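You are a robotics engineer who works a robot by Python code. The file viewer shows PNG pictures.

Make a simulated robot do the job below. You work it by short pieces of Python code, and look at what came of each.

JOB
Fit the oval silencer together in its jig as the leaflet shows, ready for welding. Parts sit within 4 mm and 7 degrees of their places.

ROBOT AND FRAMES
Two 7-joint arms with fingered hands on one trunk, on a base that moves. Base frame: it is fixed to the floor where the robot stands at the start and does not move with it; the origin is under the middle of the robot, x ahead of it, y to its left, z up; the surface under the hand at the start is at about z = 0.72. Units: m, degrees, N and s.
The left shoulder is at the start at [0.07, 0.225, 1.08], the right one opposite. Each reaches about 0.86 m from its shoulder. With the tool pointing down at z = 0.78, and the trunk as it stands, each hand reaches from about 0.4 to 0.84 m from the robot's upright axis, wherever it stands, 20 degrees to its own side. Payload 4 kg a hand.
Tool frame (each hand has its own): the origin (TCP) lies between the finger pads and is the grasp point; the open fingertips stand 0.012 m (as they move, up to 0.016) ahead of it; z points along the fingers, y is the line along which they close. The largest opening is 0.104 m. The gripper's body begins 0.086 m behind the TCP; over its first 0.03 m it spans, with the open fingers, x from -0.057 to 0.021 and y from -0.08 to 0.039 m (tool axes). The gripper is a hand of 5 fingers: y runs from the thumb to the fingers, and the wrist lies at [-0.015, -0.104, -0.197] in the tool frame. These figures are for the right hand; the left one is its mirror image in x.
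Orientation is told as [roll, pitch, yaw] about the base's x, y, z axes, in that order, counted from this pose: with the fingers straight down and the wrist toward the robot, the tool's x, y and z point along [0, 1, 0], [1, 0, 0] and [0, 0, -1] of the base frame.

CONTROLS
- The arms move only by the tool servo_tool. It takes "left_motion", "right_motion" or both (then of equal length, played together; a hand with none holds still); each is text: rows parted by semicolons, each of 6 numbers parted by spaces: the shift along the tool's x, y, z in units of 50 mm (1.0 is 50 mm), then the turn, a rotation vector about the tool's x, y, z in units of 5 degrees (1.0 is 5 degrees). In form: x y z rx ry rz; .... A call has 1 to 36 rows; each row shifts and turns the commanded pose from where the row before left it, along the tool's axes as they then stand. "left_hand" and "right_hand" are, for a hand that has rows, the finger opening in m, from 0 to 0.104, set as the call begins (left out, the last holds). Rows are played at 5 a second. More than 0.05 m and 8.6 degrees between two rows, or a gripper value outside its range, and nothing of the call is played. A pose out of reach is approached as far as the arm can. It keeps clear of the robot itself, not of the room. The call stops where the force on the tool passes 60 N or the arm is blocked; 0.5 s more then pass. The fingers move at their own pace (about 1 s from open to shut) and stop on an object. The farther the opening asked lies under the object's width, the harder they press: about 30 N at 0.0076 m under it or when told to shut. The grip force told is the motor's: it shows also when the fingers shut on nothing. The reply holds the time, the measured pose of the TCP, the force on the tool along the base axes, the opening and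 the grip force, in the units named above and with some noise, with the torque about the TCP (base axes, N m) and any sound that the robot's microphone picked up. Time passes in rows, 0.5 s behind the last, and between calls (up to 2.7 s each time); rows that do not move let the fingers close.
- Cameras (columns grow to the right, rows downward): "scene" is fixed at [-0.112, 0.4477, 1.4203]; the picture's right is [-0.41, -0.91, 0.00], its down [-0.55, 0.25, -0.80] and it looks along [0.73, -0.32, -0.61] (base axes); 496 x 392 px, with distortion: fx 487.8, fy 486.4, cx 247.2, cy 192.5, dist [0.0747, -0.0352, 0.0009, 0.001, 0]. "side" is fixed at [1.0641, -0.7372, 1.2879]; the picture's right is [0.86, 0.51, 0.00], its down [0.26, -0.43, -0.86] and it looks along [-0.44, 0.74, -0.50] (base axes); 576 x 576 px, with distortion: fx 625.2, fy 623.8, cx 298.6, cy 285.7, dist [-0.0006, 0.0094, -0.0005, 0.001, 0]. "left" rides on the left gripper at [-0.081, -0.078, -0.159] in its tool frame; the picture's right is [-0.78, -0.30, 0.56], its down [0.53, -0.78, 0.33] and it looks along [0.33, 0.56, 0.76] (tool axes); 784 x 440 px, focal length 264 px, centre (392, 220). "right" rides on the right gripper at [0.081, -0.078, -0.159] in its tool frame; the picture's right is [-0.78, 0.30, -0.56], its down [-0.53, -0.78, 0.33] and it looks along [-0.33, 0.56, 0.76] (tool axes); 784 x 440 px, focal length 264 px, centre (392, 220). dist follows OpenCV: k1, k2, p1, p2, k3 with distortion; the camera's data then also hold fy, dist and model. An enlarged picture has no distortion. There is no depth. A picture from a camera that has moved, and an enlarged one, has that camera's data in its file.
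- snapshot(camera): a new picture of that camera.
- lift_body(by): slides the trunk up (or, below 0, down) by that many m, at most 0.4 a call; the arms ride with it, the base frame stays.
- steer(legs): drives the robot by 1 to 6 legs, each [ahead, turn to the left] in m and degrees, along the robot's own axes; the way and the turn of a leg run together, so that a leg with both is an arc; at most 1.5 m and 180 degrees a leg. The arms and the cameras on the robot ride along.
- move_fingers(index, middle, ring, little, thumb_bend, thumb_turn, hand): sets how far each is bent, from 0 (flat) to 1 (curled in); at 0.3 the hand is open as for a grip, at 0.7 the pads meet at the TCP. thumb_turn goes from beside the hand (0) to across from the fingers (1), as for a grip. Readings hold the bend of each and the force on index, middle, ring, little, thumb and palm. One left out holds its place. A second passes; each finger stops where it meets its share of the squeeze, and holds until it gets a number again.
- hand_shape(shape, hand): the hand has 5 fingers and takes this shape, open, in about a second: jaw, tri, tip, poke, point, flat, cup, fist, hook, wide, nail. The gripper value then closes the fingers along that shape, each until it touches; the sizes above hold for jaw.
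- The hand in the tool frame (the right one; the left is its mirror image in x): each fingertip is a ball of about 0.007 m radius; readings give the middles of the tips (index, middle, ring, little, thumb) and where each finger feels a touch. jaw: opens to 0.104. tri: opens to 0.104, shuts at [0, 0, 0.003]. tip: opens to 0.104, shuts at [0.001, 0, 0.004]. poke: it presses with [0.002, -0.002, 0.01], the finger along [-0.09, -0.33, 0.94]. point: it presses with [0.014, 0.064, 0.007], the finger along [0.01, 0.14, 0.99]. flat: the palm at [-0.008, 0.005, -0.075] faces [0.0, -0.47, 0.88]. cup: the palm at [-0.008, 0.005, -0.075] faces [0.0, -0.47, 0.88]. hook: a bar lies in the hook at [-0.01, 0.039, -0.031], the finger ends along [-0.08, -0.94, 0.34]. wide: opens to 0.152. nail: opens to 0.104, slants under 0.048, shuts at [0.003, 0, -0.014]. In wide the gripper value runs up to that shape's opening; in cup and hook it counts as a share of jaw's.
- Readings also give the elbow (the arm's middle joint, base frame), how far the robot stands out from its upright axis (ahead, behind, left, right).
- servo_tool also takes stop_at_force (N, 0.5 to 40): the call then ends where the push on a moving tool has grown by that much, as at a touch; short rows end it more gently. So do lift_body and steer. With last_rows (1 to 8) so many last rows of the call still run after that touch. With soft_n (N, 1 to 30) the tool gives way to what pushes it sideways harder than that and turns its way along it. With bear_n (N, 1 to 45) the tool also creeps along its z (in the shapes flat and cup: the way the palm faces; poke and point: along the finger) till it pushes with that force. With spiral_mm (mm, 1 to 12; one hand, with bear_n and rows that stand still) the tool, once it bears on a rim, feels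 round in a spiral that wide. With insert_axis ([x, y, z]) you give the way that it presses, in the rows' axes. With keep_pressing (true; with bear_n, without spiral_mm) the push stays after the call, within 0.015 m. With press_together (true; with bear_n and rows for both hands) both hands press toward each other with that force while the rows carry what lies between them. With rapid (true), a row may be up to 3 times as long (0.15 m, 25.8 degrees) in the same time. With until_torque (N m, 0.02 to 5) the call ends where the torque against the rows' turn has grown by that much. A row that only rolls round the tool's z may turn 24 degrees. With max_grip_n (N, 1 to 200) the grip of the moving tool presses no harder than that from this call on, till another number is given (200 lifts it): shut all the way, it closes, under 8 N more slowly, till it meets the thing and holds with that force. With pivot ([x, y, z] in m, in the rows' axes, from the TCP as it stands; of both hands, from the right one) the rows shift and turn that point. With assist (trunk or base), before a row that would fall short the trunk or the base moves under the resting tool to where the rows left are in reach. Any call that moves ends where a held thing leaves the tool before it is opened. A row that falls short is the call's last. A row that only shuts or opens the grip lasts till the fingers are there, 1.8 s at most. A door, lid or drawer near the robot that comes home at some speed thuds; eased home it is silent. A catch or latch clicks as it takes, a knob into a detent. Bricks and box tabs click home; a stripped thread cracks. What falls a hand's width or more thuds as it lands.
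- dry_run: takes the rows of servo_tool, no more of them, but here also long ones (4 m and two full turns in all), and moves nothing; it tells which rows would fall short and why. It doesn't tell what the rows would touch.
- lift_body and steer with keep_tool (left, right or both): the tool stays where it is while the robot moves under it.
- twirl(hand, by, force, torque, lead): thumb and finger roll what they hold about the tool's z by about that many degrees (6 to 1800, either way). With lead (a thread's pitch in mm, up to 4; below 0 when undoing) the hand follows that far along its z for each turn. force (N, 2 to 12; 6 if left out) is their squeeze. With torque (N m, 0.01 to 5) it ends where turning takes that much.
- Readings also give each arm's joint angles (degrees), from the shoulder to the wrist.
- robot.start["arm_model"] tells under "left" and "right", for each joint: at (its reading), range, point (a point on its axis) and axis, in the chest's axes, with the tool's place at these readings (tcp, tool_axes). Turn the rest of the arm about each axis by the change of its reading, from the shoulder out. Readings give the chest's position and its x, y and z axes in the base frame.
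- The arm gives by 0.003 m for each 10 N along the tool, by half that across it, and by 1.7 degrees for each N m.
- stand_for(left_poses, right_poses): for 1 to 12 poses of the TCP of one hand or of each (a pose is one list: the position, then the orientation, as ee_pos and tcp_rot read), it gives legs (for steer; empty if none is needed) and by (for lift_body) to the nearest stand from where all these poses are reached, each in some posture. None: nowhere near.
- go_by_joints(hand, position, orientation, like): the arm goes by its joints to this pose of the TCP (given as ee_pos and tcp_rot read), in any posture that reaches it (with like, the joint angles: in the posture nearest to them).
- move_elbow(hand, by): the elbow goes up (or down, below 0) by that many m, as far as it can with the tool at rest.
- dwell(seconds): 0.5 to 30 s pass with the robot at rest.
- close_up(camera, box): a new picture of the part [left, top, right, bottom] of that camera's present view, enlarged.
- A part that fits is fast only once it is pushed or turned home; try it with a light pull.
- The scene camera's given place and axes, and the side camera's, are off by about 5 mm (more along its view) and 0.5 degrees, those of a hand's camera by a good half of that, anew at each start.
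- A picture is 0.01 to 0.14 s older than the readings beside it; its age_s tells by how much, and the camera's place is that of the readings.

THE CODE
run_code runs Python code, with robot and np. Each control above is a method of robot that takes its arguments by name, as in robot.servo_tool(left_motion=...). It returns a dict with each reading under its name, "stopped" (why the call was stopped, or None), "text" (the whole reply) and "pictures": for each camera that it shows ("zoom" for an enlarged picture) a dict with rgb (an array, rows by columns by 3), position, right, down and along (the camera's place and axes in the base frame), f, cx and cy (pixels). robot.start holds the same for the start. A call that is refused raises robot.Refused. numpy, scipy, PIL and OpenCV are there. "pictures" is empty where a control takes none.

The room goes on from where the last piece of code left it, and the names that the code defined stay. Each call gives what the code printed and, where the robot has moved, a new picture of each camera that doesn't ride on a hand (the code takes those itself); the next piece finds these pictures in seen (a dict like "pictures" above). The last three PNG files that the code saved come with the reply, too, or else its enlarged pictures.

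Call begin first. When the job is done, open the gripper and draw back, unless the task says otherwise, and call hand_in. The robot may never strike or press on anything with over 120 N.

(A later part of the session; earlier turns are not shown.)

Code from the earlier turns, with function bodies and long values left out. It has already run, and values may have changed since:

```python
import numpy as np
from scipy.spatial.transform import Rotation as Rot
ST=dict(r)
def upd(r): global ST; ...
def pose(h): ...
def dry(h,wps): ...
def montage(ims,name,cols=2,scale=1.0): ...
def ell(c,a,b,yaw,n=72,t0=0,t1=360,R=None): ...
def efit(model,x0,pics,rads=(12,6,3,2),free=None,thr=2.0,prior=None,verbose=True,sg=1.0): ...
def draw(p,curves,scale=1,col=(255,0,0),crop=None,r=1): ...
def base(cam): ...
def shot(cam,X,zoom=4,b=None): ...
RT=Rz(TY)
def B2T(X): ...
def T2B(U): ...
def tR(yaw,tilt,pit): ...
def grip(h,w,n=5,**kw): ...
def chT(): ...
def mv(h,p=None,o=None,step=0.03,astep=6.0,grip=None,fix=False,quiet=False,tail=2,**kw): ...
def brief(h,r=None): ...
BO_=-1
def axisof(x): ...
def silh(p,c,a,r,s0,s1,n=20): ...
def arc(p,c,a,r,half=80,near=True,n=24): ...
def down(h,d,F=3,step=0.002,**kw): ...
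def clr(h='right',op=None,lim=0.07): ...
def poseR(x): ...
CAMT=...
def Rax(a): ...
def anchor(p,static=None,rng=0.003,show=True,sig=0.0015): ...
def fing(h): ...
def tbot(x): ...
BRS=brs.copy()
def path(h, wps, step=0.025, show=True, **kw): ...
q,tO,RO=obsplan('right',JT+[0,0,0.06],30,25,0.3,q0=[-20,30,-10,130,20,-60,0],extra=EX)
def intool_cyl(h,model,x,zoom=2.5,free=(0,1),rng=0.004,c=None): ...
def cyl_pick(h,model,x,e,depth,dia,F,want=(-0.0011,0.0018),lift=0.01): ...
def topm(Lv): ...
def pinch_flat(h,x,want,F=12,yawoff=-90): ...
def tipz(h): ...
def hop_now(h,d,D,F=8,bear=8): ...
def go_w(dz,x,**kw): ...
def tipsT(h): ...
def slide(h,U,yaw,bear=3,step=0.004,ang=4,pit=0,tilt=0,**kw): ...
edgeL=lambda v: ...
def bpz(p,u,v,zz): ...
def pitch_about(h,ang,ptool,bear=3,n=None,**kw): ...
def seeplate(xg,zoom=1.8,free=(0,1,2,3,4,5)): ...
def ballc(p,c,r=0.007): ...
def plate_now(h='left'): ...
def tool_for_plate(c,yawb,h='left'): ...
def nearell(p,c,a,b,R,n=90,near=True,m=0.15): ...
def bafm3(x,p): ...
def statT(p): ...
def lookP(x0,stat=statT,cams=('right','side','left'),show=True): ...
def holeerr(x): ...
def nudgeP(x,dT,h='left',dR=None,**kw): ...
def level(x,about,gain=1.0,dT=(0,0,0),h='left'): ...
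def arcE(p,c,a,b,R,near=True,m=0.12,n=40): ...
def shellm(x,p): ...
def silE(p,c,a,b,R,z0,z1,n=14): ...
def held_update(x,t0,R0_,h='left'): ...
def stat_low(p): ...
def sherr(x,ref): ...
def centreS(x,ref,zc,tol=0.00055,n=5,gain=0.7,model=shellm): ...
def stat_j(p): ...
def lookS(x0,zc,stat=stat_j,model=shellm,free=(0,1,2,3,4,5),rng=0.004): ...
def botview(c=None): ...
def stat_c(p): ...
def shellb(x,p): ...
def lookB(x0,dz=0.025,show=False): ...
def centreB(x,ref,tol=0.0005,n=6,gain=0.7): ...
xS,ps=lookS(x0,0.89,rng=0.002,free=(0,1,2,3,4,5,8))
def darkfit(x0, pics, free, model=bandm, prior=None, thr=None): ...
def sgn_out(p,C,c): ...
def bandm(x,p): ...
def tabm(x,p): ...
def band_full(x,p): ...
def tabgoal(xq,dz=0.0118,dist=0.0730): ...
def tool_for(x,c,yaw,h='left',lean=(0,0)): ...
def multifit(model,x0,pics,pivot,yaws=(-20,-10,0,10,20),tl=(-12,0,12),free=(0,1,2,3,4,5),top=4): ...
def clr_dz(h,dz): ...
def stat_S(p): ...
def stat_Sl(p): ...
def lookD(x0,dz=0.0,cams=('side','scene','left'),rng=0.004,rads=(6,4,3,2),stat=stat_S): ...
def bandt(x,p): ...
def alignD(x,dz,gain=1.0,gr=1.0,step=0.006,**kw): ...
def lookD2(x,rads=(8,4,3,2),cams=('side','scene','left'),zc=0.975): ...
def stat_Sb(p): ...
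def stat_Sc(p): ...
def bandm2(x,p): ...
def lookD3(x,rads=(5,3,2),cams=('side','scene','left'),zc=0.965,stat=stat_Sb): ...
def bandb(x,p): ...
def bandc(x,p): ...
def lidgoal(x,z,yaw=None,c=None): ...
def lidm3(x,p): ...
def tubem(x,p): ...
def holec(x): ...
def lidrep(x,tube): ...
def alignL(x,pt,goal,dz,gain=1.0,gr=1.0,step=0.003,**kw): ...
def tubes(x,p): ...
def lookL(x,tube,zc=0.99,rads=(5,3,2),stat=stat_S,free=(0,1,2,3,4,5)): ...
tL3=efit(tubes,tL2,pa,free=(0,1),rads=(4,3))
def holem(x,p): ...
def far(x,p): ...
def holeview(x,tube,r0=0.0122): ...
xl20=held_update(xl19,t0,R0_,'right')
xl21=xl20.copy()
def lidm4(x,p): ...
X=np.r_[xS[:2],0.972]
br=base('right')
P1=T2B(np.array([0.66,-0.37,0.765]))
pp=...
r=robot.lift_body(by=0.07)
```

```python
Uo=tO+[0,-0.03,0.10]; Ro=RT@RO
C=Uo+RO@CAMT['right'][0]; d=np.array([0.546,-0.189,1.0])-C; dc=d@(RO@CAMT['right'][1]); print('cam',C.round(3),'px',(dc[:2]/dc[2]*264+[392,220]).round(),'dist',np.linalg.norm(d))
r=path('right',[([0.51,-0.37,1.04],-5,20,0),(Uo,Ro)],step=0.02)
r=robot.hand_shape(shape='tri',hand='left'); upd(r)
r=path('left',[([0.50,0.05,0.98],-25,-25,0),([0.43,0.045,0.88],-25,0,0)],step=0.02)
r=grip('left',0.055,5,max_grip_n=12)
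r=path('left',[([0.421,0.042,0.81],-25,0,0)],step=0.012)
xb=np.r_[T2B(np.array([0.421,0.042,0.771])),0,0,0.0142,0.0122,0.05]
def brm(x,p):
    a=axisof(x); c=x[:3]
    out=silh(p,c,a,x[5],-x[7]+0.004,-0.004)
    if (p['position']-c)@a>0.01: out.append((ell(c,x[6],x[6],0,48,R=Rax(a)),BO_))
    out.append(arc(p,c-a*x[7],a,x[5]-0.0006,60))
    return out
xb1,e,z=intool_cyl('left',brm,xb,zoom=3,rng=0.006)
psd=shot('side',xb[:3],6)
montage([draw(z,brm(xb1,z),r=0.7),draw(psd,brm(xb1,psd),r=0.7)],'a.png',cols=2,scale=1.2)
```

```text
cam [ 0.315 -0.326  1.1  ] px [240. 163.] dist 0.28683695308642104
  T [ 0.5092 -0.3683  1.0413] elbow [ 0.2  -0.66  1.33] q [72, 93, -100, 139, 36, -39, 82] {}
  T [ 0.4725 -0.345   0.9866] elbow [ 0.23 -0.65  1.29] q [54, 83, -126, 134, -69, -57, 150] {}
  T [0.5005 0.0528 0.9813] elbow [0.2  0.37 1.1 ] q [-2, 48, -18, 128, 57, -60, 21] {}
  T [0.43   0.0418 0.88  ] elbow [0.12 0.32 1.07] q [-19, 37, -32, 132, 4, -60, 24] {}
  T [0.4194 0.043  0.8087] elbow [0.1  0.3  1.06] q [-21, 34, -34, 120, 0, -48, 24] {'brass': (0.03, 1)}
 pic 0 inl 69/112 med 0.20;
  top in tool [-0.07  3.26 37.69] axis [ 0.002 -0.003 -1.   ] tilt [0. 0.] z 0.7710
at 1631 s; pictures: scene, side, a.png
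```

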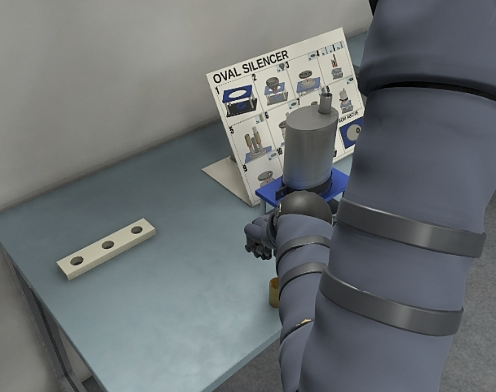

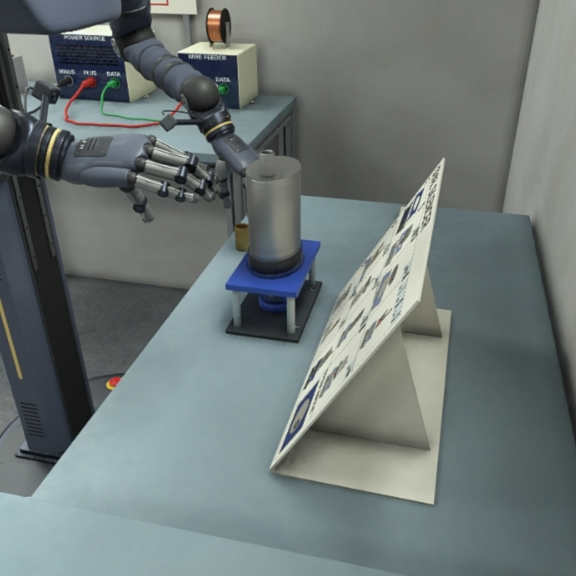

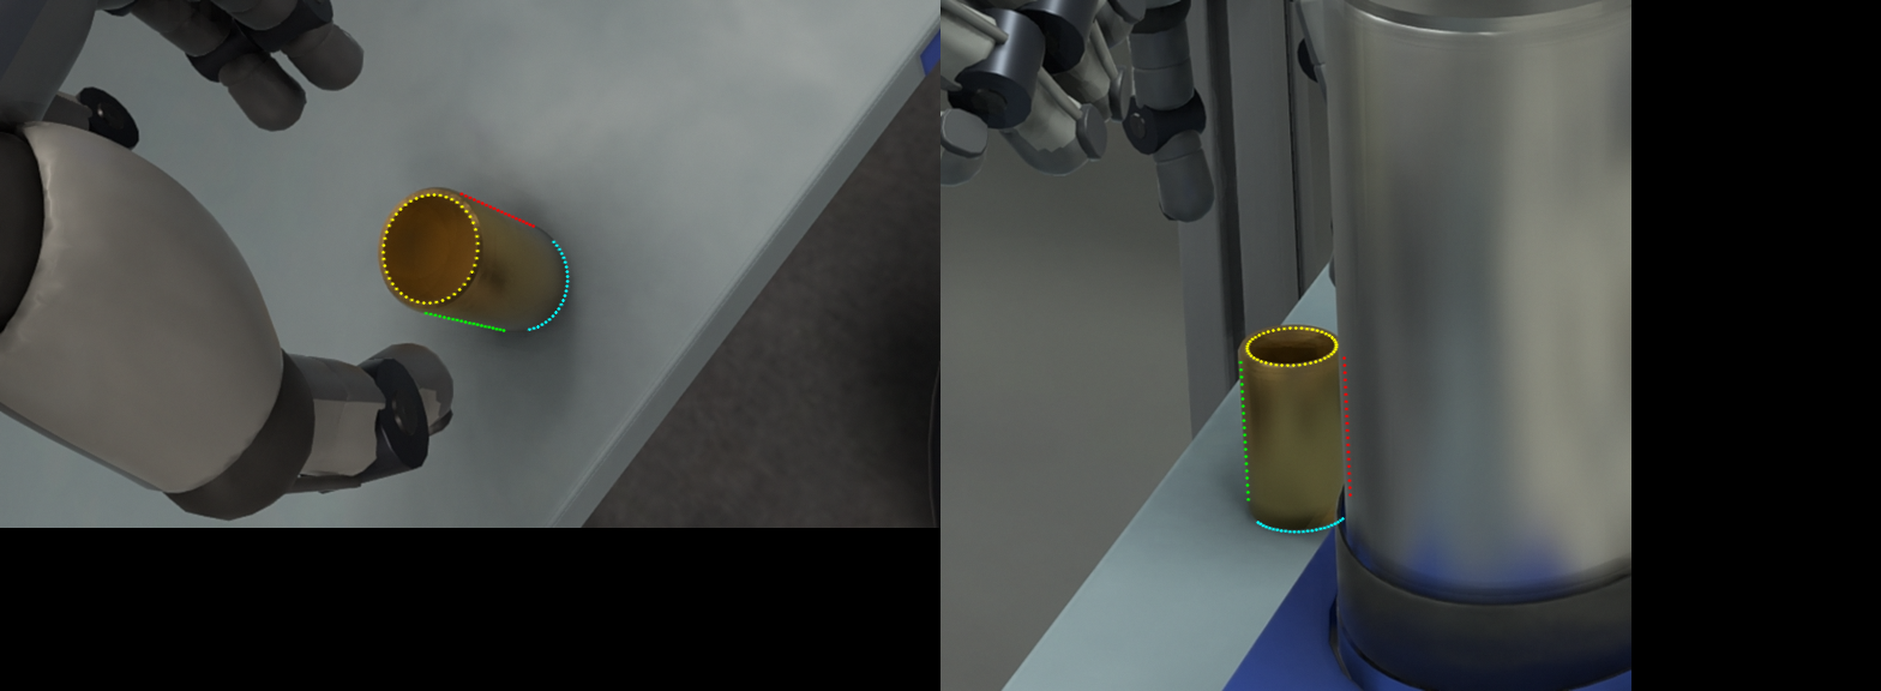

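```python
xb2,e,z=cyl_pick('left',brm,xb1,e,0.010,0.0285,12)
brief('left',ST)
psd=shot('side',xb[:3],6)
montage([draw(z,brm(xb2,z),r=0.7),draw(psd,brm(xb2,psd),r=0.7)],'a.png',cols=2,scale=1.2)
```

```text
left t=1633.8 pos=[0.3897, 0.1704, 0.7605] rot=[0.1, 0.2, -7.5] F=[-0.04, -0.15, 0.04] T=[-0.01, -0.02, -0.02] w=0.0539 g=0.1
 pic 0 inl 51/112 med 0.42;
  top in tool [ -2.9   -1.58 -10.5 ] axis [ 0.002 -0.003 -1.   ] tilt [0. 0.] z 0.7710
 pic 0 inl 64/112 med 0.42;
  top in tool [  0.67   1.9  -10.91] axis [ 0.002 -0.003 -1.   ] tilt [0. 0.] z 0.7710
 pic 0 inl 58/112 med 0.37;
  top in tool [ -0.01  -0.22 -10.4 ] axis [ 0.002 -0.003 -1.   ] tilt [0. 0.] z 0.7710
  ff [2.0, 2.0, 0.0, 0.0, 3.6, 0.0] bend [0.61, 0.61, 1.0, 1.0, 0.61, 1.0] I[-9.3, 19.2, 3.9]/[-5.5, 14.9, 4.0] M[8.4, 19.1, 3.7]/[6.3, 13.3, 3.8] T[-0.7, -18.7, 3.3]/[-2.0, -12.8, 3.2]
left t=1641.4 pos=[0.3884, 0.1686, 0.7607] rot=[0.1, 0.2, -7.5] F=[-0.08, -0.17, 0.3] T=[0.03, 0.01, -0.03] w=0.0225 g=10.0
  ff [4.4, 4.2, 0.0, 0.0, 8.7, 0.0] bend [0.61, 0.61, 1.0, 1.0, 0.61, 1.0] I[-9.3, 18.0, 4.1]/[-6.2, 13.5, 3.7] M[8.6, 19.3, 4.0]/[7.3, 13.9, 3.9] T[-0.5, -17.9, 3.4]/[-0.6, -12.6, 3.1]
   cyl centre [1.6 1.4] 3
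left t=1642.6 pos=[0.3881, 0.1675, 0.7709] rot=[0.1, 0.2, -7.5] F=[0.15, 0.18, -0.84] T=[0.0, 0.0, 0.02] w=0.0216 g=12.2
  ff [5.6, 5.6, 0.1, 0.0, 10.5, 0.0] bend [0.61, 0.61, 1.0, 1.0, 0.62, 1.0] I[-9.3, 18.0, 4.1]/[-5.4, 15.0, 4.1] M[8.6, 19.3, 4.0]/[7.6, 13.6, 3.8] T[-0.5, -17.9, 3.4]/[-0.7, -12.9, 3.7]
 pic 0 inl 49/112 med 0.42;
  top in tool [  0.5    0.06 -10.1 ] axis [-0.002 -0.006 -1.   ] tilt [-0.14 -0.19] z 0.7810
left t=1642.6 pos=[0.3881, 0.1675, 0.7709] rot=[0.1, 0.2, -7.5] F=[0.15, 0.18, -0.84] T=[0.0, 0.0, 0.02] w=0.0216 g=12.2
at 1643 s; pictures: scene, side, a.png
```

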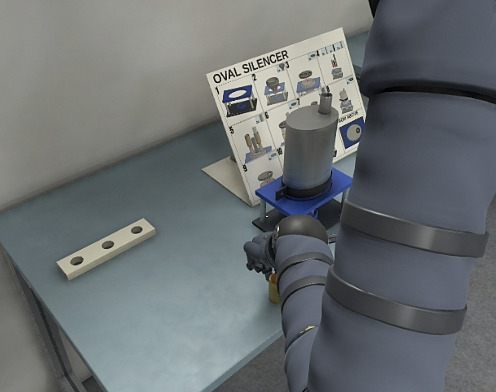

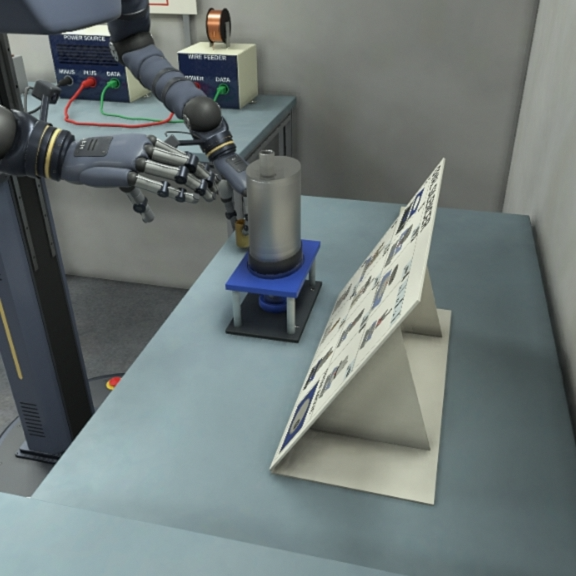

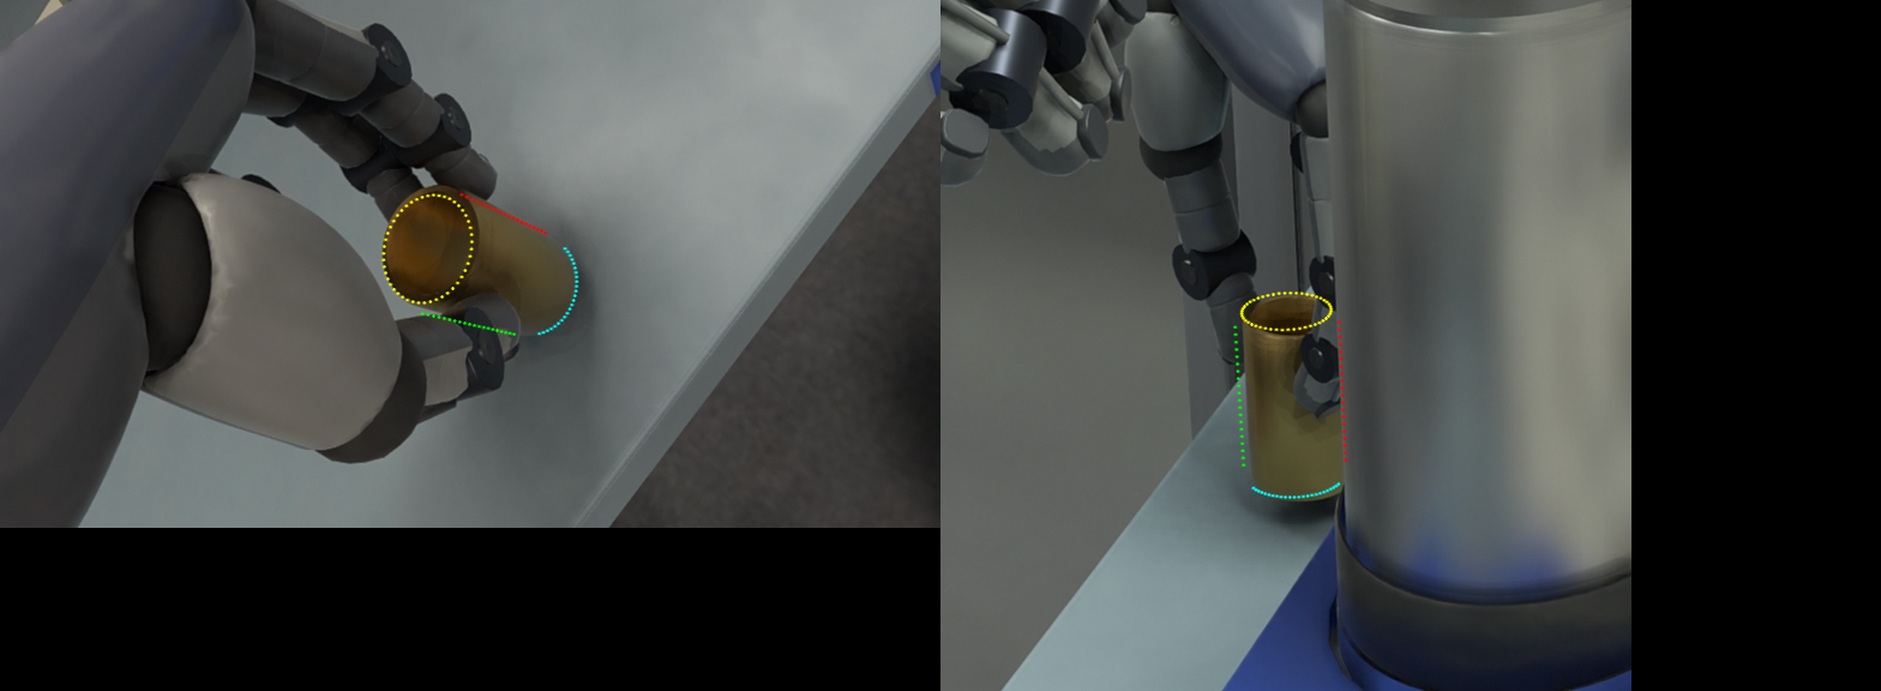

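```python
tB0,RB0=pose('left')
r=path('left',[([0.47,0.04,0.785],-25,0,0)],step=0.010)
r=robot.dwell(seconds=4); upd(r); fing('left')
xb3=xb2.copy(); xb3[:3]+=pose('left')[0]-tB0
xb3,e,z=intool_cyl('left',brm,xb3,zoom=3,free=(0,1,3,4))
assert np.linalg.norm(e[:2])<0.003 and abs(xb3[3])<2 and abs(xb3[4])<2
r=path('left',[([0.50,0.02,0.92],-25,0,0),([0.53,-0.03,1.065],-25,0,0)],step=0.012); fing('left')
Tt=B2T(tL3[:3])
r=path('left',[([Tt[0],Tt[1],1.062],-25,0,0)],step=0.010,stop_at_force=3); fing('left')
t,R=pose('left'); xb4=xb3.copy(); xb4[:3]=t+R@e
X=np.r_[tL3[:2],1.015]
ps=[shot('side',X,8),shot('scene',X,8),shot('right',X,4),shot('left',X,3)]
montage([draw(p,brm(xb4,p)+tubem(tL3,p),r=0.7) for p in ps],'a.png',cols=2,scale=1.2)
```

```text
T [0.471  0.0417 0.7845] elbow [0.15 0.29 1.05] q [-12, 32, -35, 110, 5, -46, 21] {'table': (0.052, 0), 'brass': (0.01, 4)}
  ff [5.6, 5.5, 0.0, 0.0, 10.7, 0.1] bend [0.62, 0.61, 1.0, 1.0, 0.62, 1.0] I[-9.3, 18.0, 4.1]/[-5.7, 13.7, 4.1] M[9.2, 18.5, 3.5]/[7.1, 13.9, 4.0] T[-0.5, -17.9, 3.4]/[-1.0, -13.4, 3.1]
 pic 0 inl 50/112 med 0.40;
  top in tool [ -0.2   0.6 -10.1] axis [ 0.008 -0.026 -1.   ] tilt [-1.22  0.5 ] z 0.7947
  T [0.4993 0.0193 0.9206] elbow [0.19 0.29 1.04] q [-3, 31, -33, 130, 12, -72, 21] {}
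  T [ 0.5313 -0.0285  1.0644] elbow [0.33 0.21 1.04] q [22, 17, -34, 136, 20, -106, 24] {}
  ff [5.5, 5.5, 0.0, 0.0, 10.7, 0.0] bend [0.62, 0.61, 1.0, 1.0, 0.62, 1.0] I[-9.3, 18.0, 4.1]/[-6.5, 13.8, 4.1] M[9.2, 18.5, 3.5]/[7.7, 13.5, 4.4] T[-0.5, -17.9, 3.4]/[-1.4, -13.3, 2.3]
  T [ 0.5456 -0.1911  1.0635] elbow [0.44 0.14 1.11] q [47, 5, -66, 115, 20, -101, 52] {'tubeL': (0.047, 4)}
  ff [6.7, 6.9, 0.0, 0.1, 11.0, 0.0] bend [0.61, 0.61, 1.0, 1.0, 0.62, 1.0] I[-9.3, 18.0, 4.1]/[-5.5, 13.9, 4.5] M[7.8, 17.5, 4.0]/[5.7, 14.4, 3.5] T[-0.5, -17.9, 3.4]/[-1.5, -12.8, 2.3]
at 1661 s; pictures: scene, side, a.png
```

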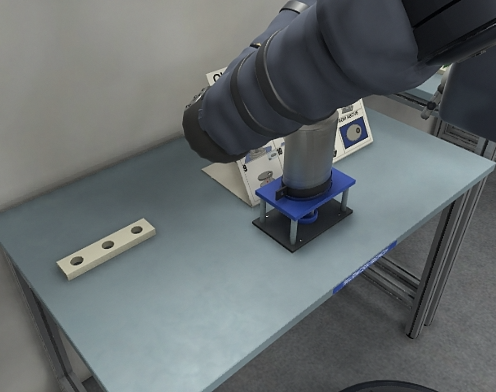

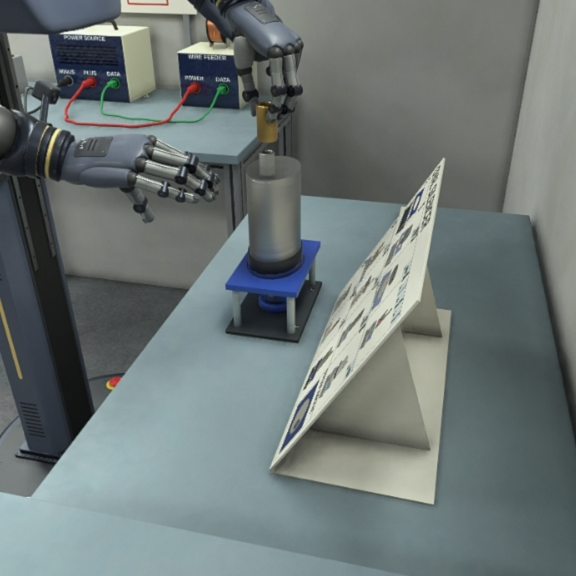

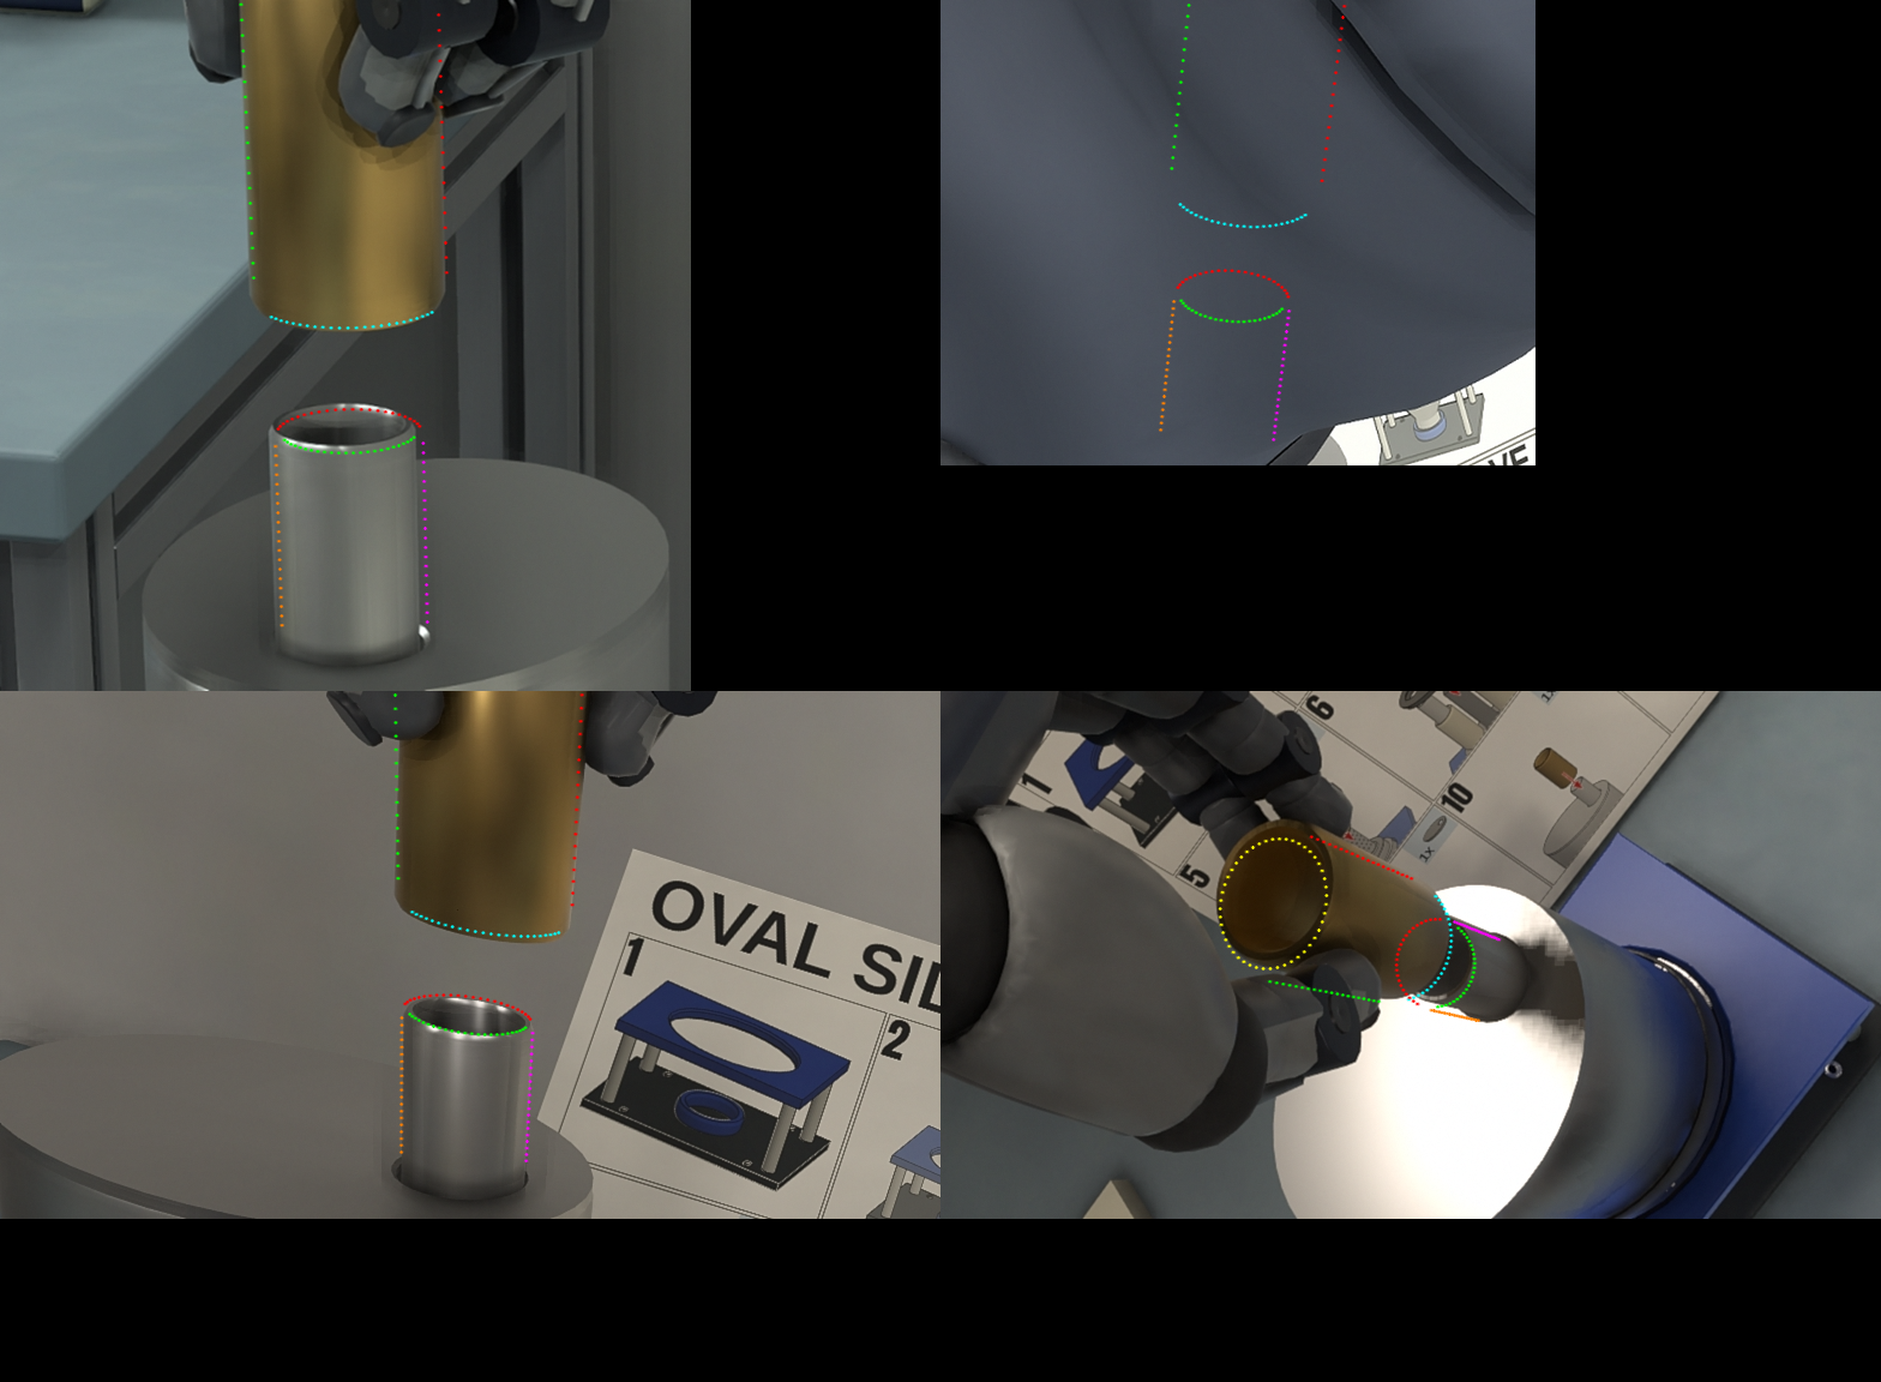

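```python
tL4=tL3.copy(); tL4[3:5]=0; tL4[5]=0.011
def statT2(p): return topm(0.028)(tL4,p)
def brlow(x,p):   # x: bottom centre, tilts, r
    a=axisof(x); c=x[:3]
    return silh(p,c,a,x[5],0.002,0.024,20)+[arc(p,c,a,x[5]-0.0009,60)]
def lookP(x,rads=(10,6,3,2)):
    X=np.r_[tL4[:2],(x[2]+tL4[2])/2]
    pa=[anchor(shot('side',X,9),statT2,show=False),anchor(shot('right',X,4.5),statT2,show=False)]
    x=efit(brlow,x,pa,free=(0,1,2,3,4,5),rads=rads)
    print('  bottom-tube',(B2T(x[:3]-tL4[:3])*1000).round(2),'lean',np.degrees(B2T(axisof(x))[:2]).round(2),'r %.2f'%(x[5]*1000))
    return x,pa
def alignP(x,dz,gain=1.0,gr=1.0,step=0.003,**kw):
    t0,R0_=pose('left'); dR=Rot.from_rotvec(gr*np.cross(axisof(x),[0,0,1.])).as_matrix()
    b=x[:3]; bw=b.copy(); bw[:2]+=gain*(tL4[:2]-b[:2]); bw[2]+=dz
    r=mv('left',bw+dR@(t0-b),dR@R0_,step=step,quiet=True,**kw); brief('left',r)
    t1,R1=pose('left'); D=R1@R0_.T; y=x.copy(); y[:3]=t1+D@(b-t0); a=D@axisof(x); y[3:5]=np.degrees(np.arctan(a[:2]/a[2])); return y
xp=np.r_[xb4[:3]-axisof(xb4)*0.05,xb4[3:5],0.0143]
xp1,pa=lookP(xp)
xp2=alignP(xp1,tL4[2]+0.005-xp1[2],gr=0.8,stop_at_force=2)
xp3,pa=lookP(xp2)
montage([draw(p,brlow(xp3,p)+statT2(p),r=0.7) for p in pa],'a.png',cols=2,scale=1.2)
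```

```text
pic 0 inl 44/64 med 0.43; pic 1 inl 55/64 med 0.31;
  bottom-tube [ 1.45 -0.7  19.18] lean [ 1.24 -1.67] r 14.37
left t=1663.0 pos=[0.5762, -0.0174, 1.049] rot=[-0.5, -1.3, -7.4] F=[0.05, 0.25, -0.86] T=[-0.02, -0.03, -0.04] w=0.0211 g=12.4
 pic 0 inl 56/64 med 0.11; pic 1 inl 44/64 med 0.15;
  bottom-tube [ 0.29 -0.31  5.41] lean [-0.58 -0.04] r 14.47
at 1663 s; pictures: scene, side, a.png
```

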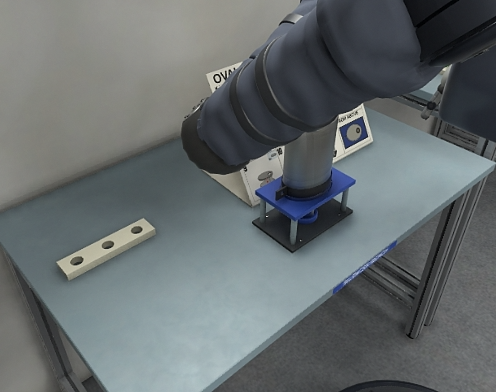

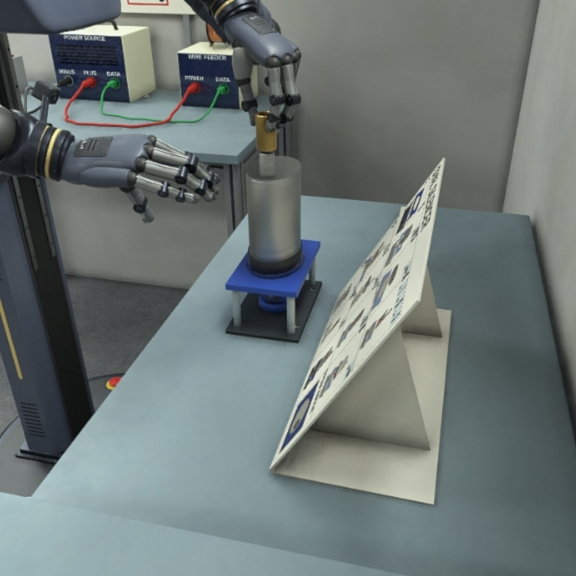

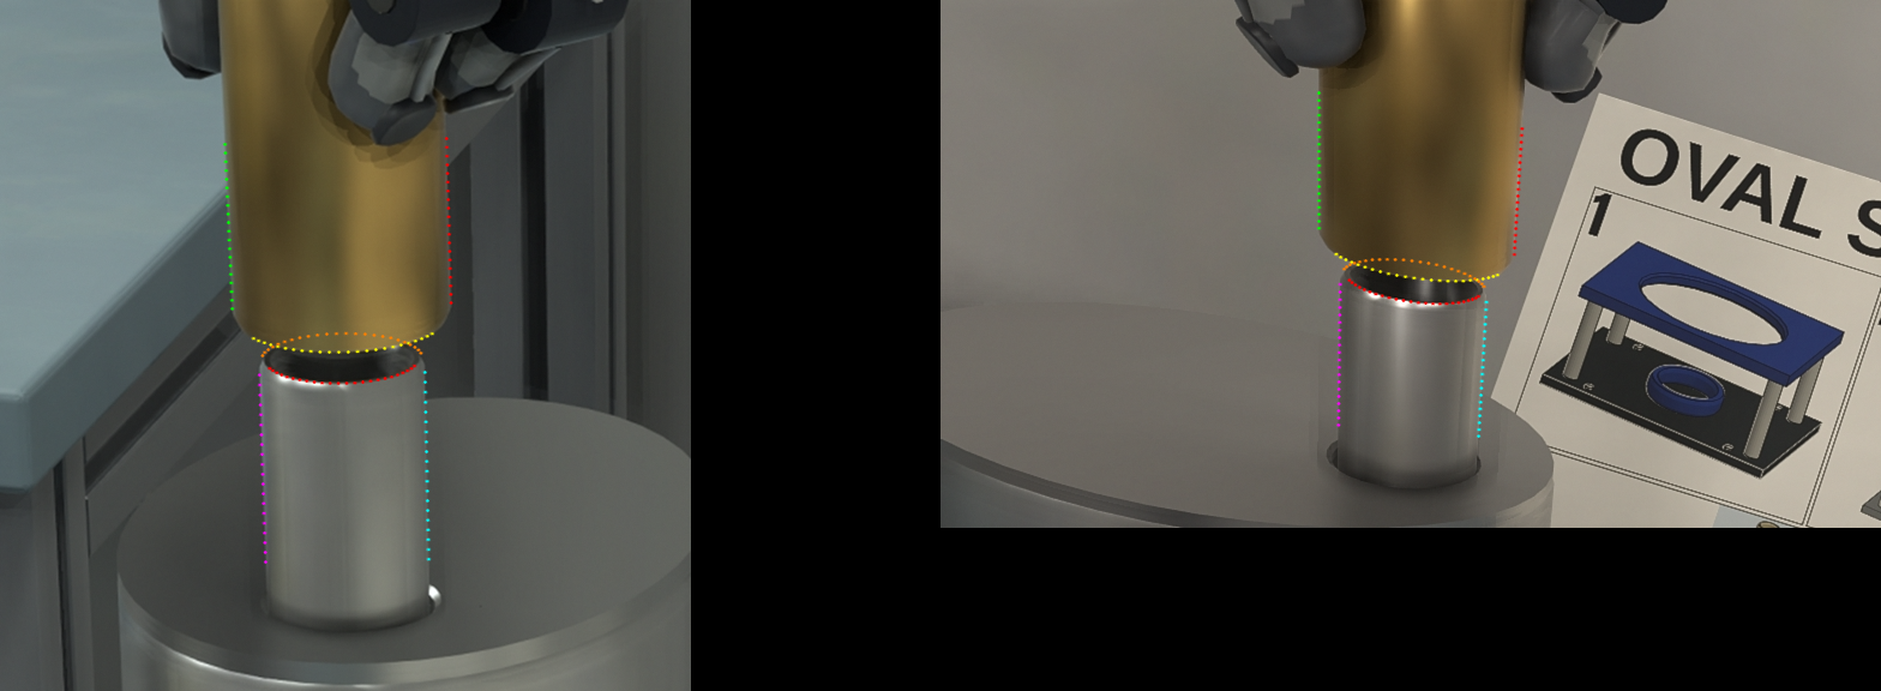

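```python
t0,R0_=pose('left')
r=robot.lift_body(by=-0.014,stop_at_force=2); upd(r); print(r['stopped']); brief('left',r); fing('left')
xp4=xp3.copy(); xp4[:3]+=pose('left')[0]-t0; print(B2T(xp4[:3]-tL4[:3])*1000)
X=np.r_[tL4[:2],0.997]
montage([shot('side',X,8),shot('right',X,4)],'a.png',cols=2,scale=1.2)
```

```text
None
left t=1664.5 pos=[0.5758, -0.0156, 1.0351] rot=[-0.4, -1.3, -7.4] F=[0.3, -0.5, -0.6] T=[0.02, 0.02, -0.03] w=0.0211 g=11.9
  ff [6.7, 6.8, 0.0, 0.0, 11.0, 0.1] bend [0.61, 0.61, 1.0, 1.0, 0.62, 1.0] I[-9.3, 18.0, 4.1]/[-6.9, 13.8, 3.4] M[7.8, 17.5, 4.0]/[5.7, 14.8, 4.3] T[-0.5, -17.9, 3.4]/[-1.9, -13.1, 3.0]
[ 0.4559  1.5247 -8.4896]
at 1664 s; pictures: scene, side, a.png
```

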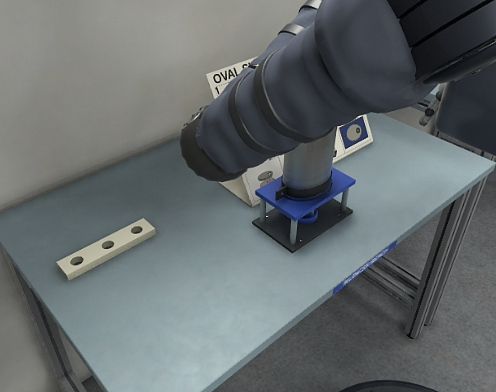

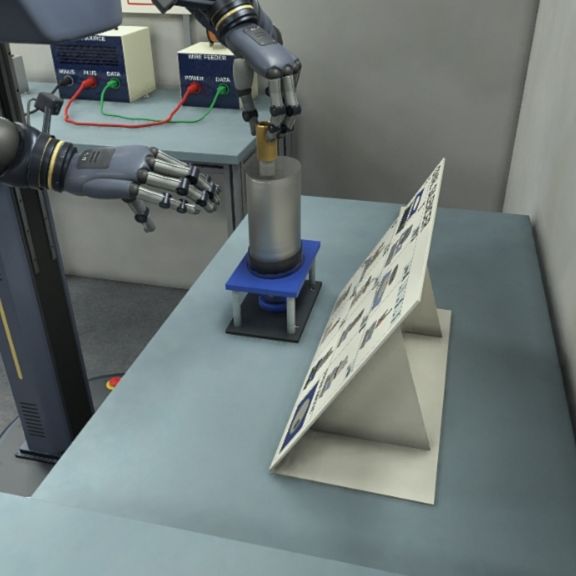

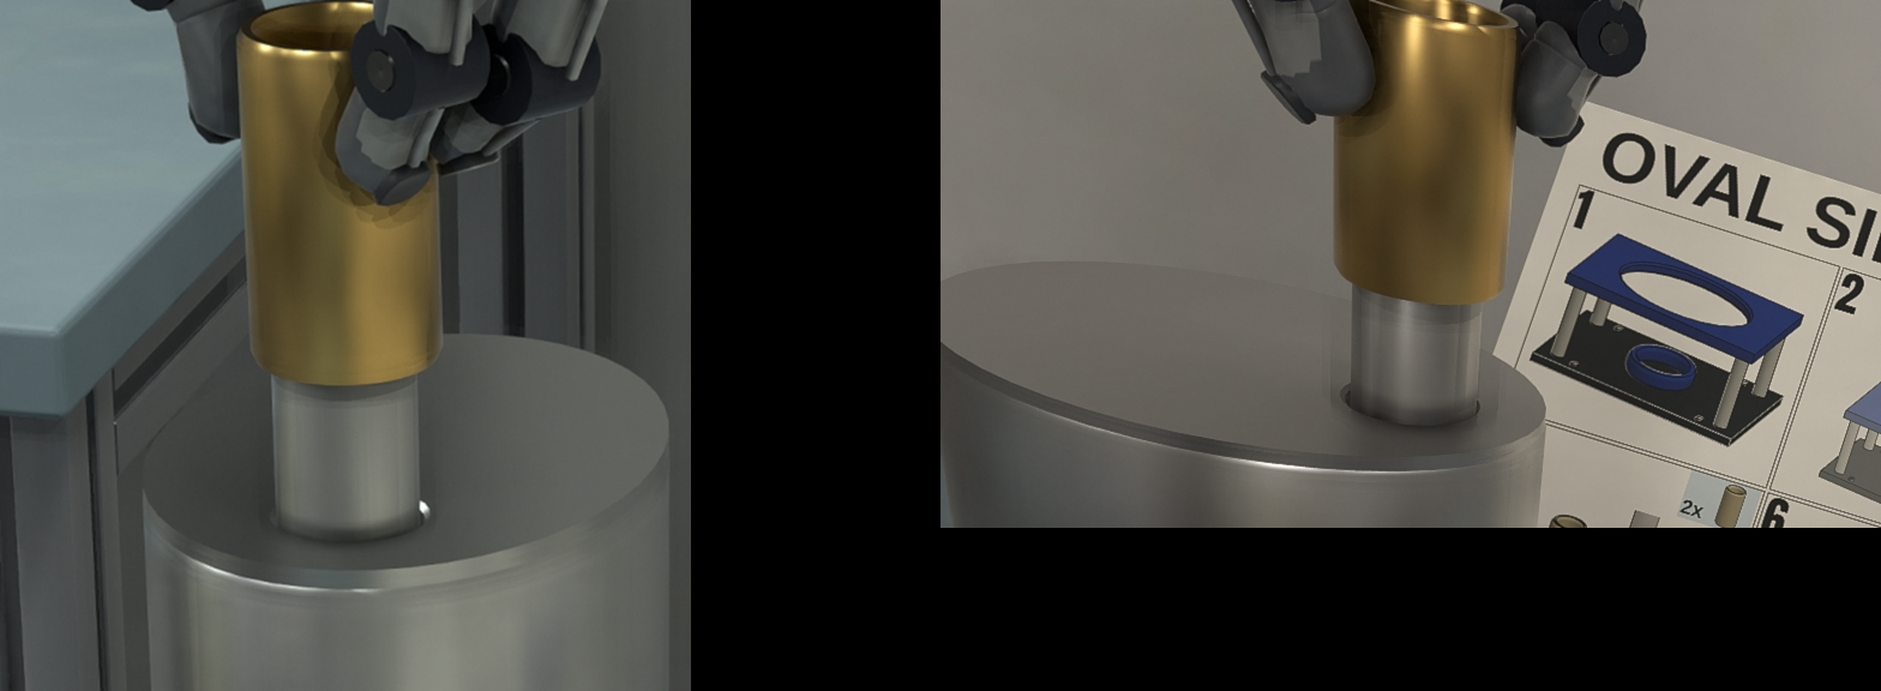

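```python
t0,R0_=pose('left')
r=robot.lift_body(by=-0.021,stop_at_force=2); upd(r); print(r['stopped']); brief('left',r)
xp5=xp4.copy(); xp5[:3]+=pose('left')[0]-t0; print('above lid',(xp5[2]-xS[2]-0.003)*1000)
if not r['stopped']:
    r=down('left',xp5[2]-xS[2]-0.003+0.0015,F=1.5,step=0.0008)
xp5=xp4.copy(); xp5[:3]+=pose('left')[0]-t0; print('above lid',(xp5[2]-xS[2]-0.003)*1000); fing('left')
X=np.r_[tL4[:2],0.99]
montage([shot('side',X,8),shot('right',X,4)],'a.png',cols=2,scale=1.2)
```

```text
None
left t=1666.5 pos=[0.5751, -0.0155, 1.0143] rot=[-0.4, -1.3, -7.4] F=[0.1, -0.3, -1.2] T=[0.0, 0.02, 0.02] w=0.0211 g=12.3
above lid 4.538771425452118
left t=1668.7 pos=[0.5751, -0.0162, 1.0099] rot=[-0.5, -1.5, -7.4] F=[-0.8, 0.7, 0.5] T=[0.03, -0.01, 0.01] w=0.0212 g=12.1 STOPPED: stopped in row 8 (left hand): the force on the tool changed by as much as was asked; the commanded pose now lies on the row's line, as far along as the tool got | stopped in row 8 (left hand): the force on the tool changed by as much as was asked; the commanded pose now lies on the row's line, as far along as the tool got
above lid 0.1387714254521581
  ff [6.1, 6.5, 0.2, 0.0, 11.1, 0.1] bend [0.61, 0.61, 1.0, 1.0, 0.61, 1.0] I[-9.3, 18.0, 4.1]/[-6.8, 14.4, 4.4] M[7.8, 18.1, 3.6]/[7.4, 13.8, 3.6] T[-0.5, -17.9, 2.0]/[-1.0, -11.9, 2.7]
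at 1669 s; pictures: scene, side, a.png
```

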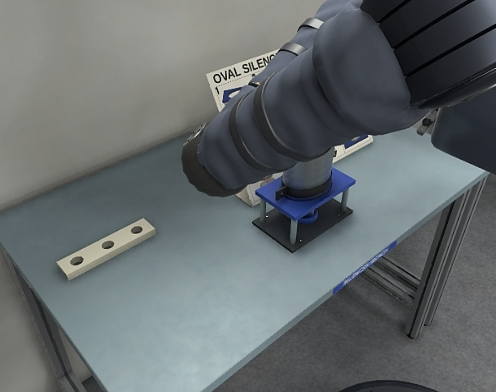

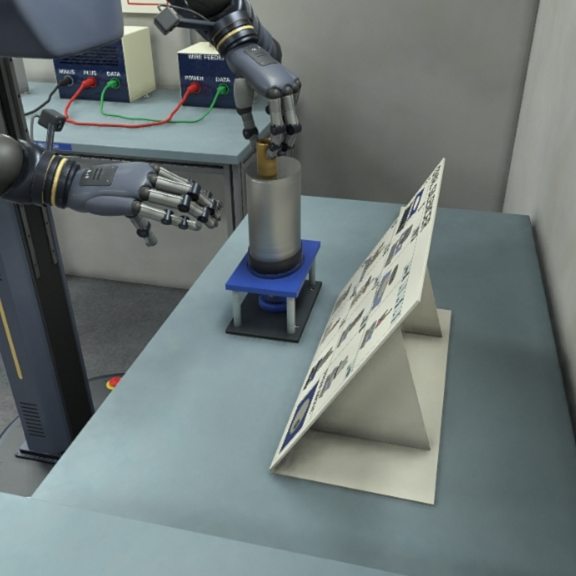

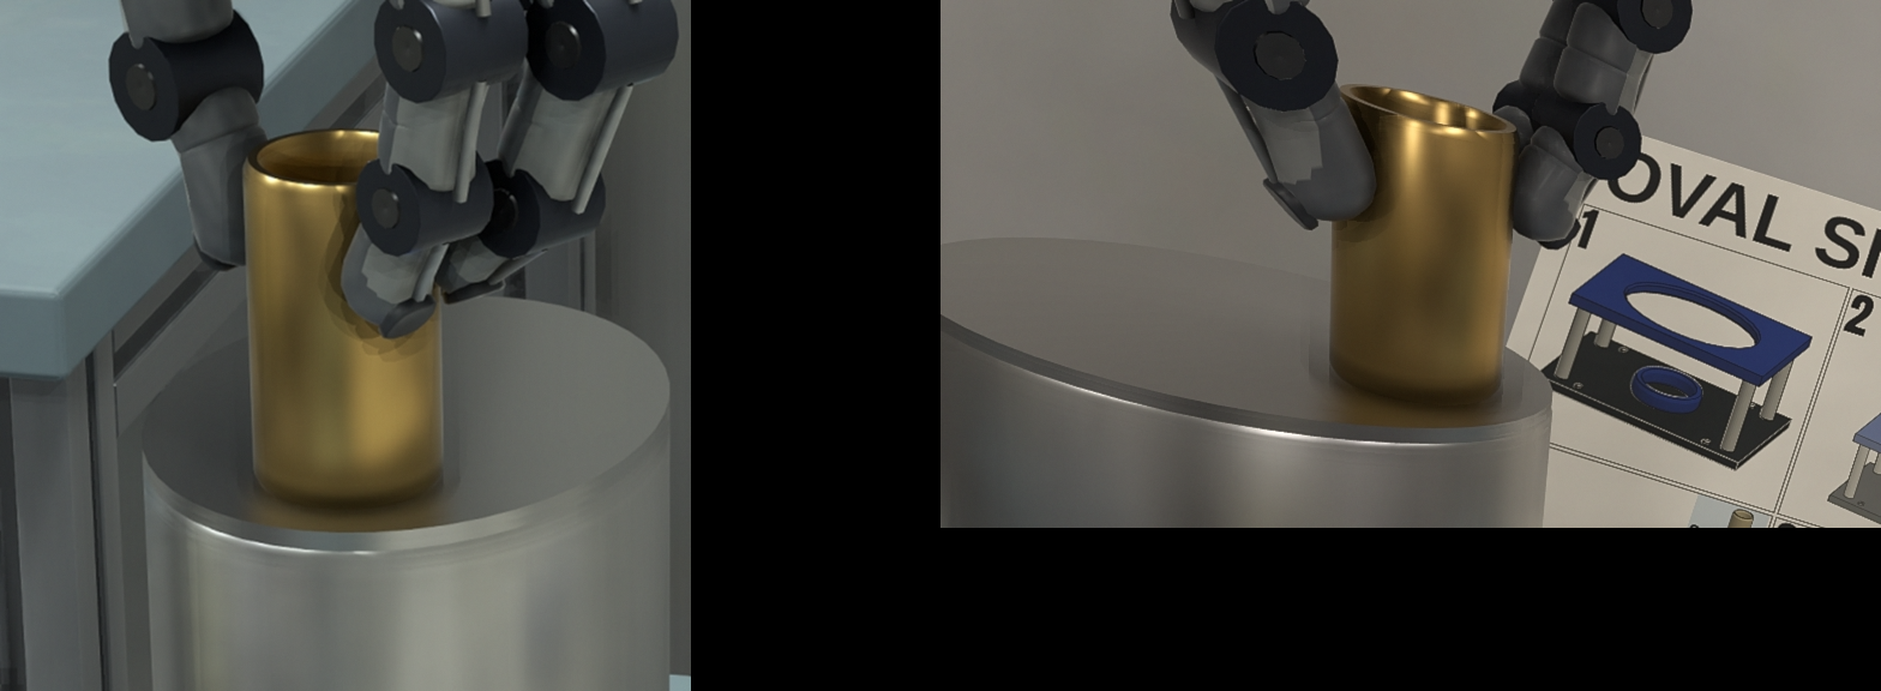

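```python
r=grip('left',0.034,4); r=grip('left',0.06,4); brief('left',r); fing('left')
r=down('left',-0.05,F=2.5,step=0.005)
pl=shot('left',np.r_[tL4[:2],0.99],2.5)
r=path('left',[([0.55,-0.06,1.07],-25,-10,0),([0.55,0.04,1.02],-10,-40,0),([0.55,0.05,0.97],-1.5,-55,0)],step=0.02)
r=robot.hand_shape(shape='jaw',hand='left'); upd(r)
X=np.r_[xS[:2],0.89]
pp=[shot('side',X,2.6),shot('scene',X,2.6),shot('left',X,1.4),pl]
montage(pp,'a.png',cols=2,scale=1.2)
```

```text
left t=1671.8 pos=[0.5752, -0.0162, 1.0098] rot=[-0.3, -1.5, -7.5] F=[-0.03, 0.12, 0.26] T=[-0.02, 0.01, -0.01] w=0.0616 g=0.0
  ff [0.0, 0.0, 0.0, 0.0, 0.0, 0.0] bend [0.47, 0.47, 0.95, 0.96, 0.45, 1.0] I[-9.3, 36.6, 3.2]/None M[9.1, 37.5, 4.4]/None T[0.2, -38.2, 4.0]/None
left t=1674.3 pos=[0.5741, -0.016, 1.0598] rot=[-0.4, -1.5, -7.6] F=[0.0, -0.4, 0.0] T=[0.0, 0.02, 0.0] w=0.0616 g=0.1
  T [ 0.5492 -0.0595  1.0694] elbow [0.42 0.31 1.14] q [52, 36, -57, 131, 46, -86, 56] {}
  T [0.5506 0.0387 1.0206] elbow [0.26 0.42 1.17] q [23, 66, -43, 127, 62, -38, 54] {}
  T [0.551  0.0507 0.9685] elbow [0.23 0.42 1.16] q [10, 66, -45, 119, 66, -14, 53] {}
at 1680 s; pictures: scene, side, a.png
```

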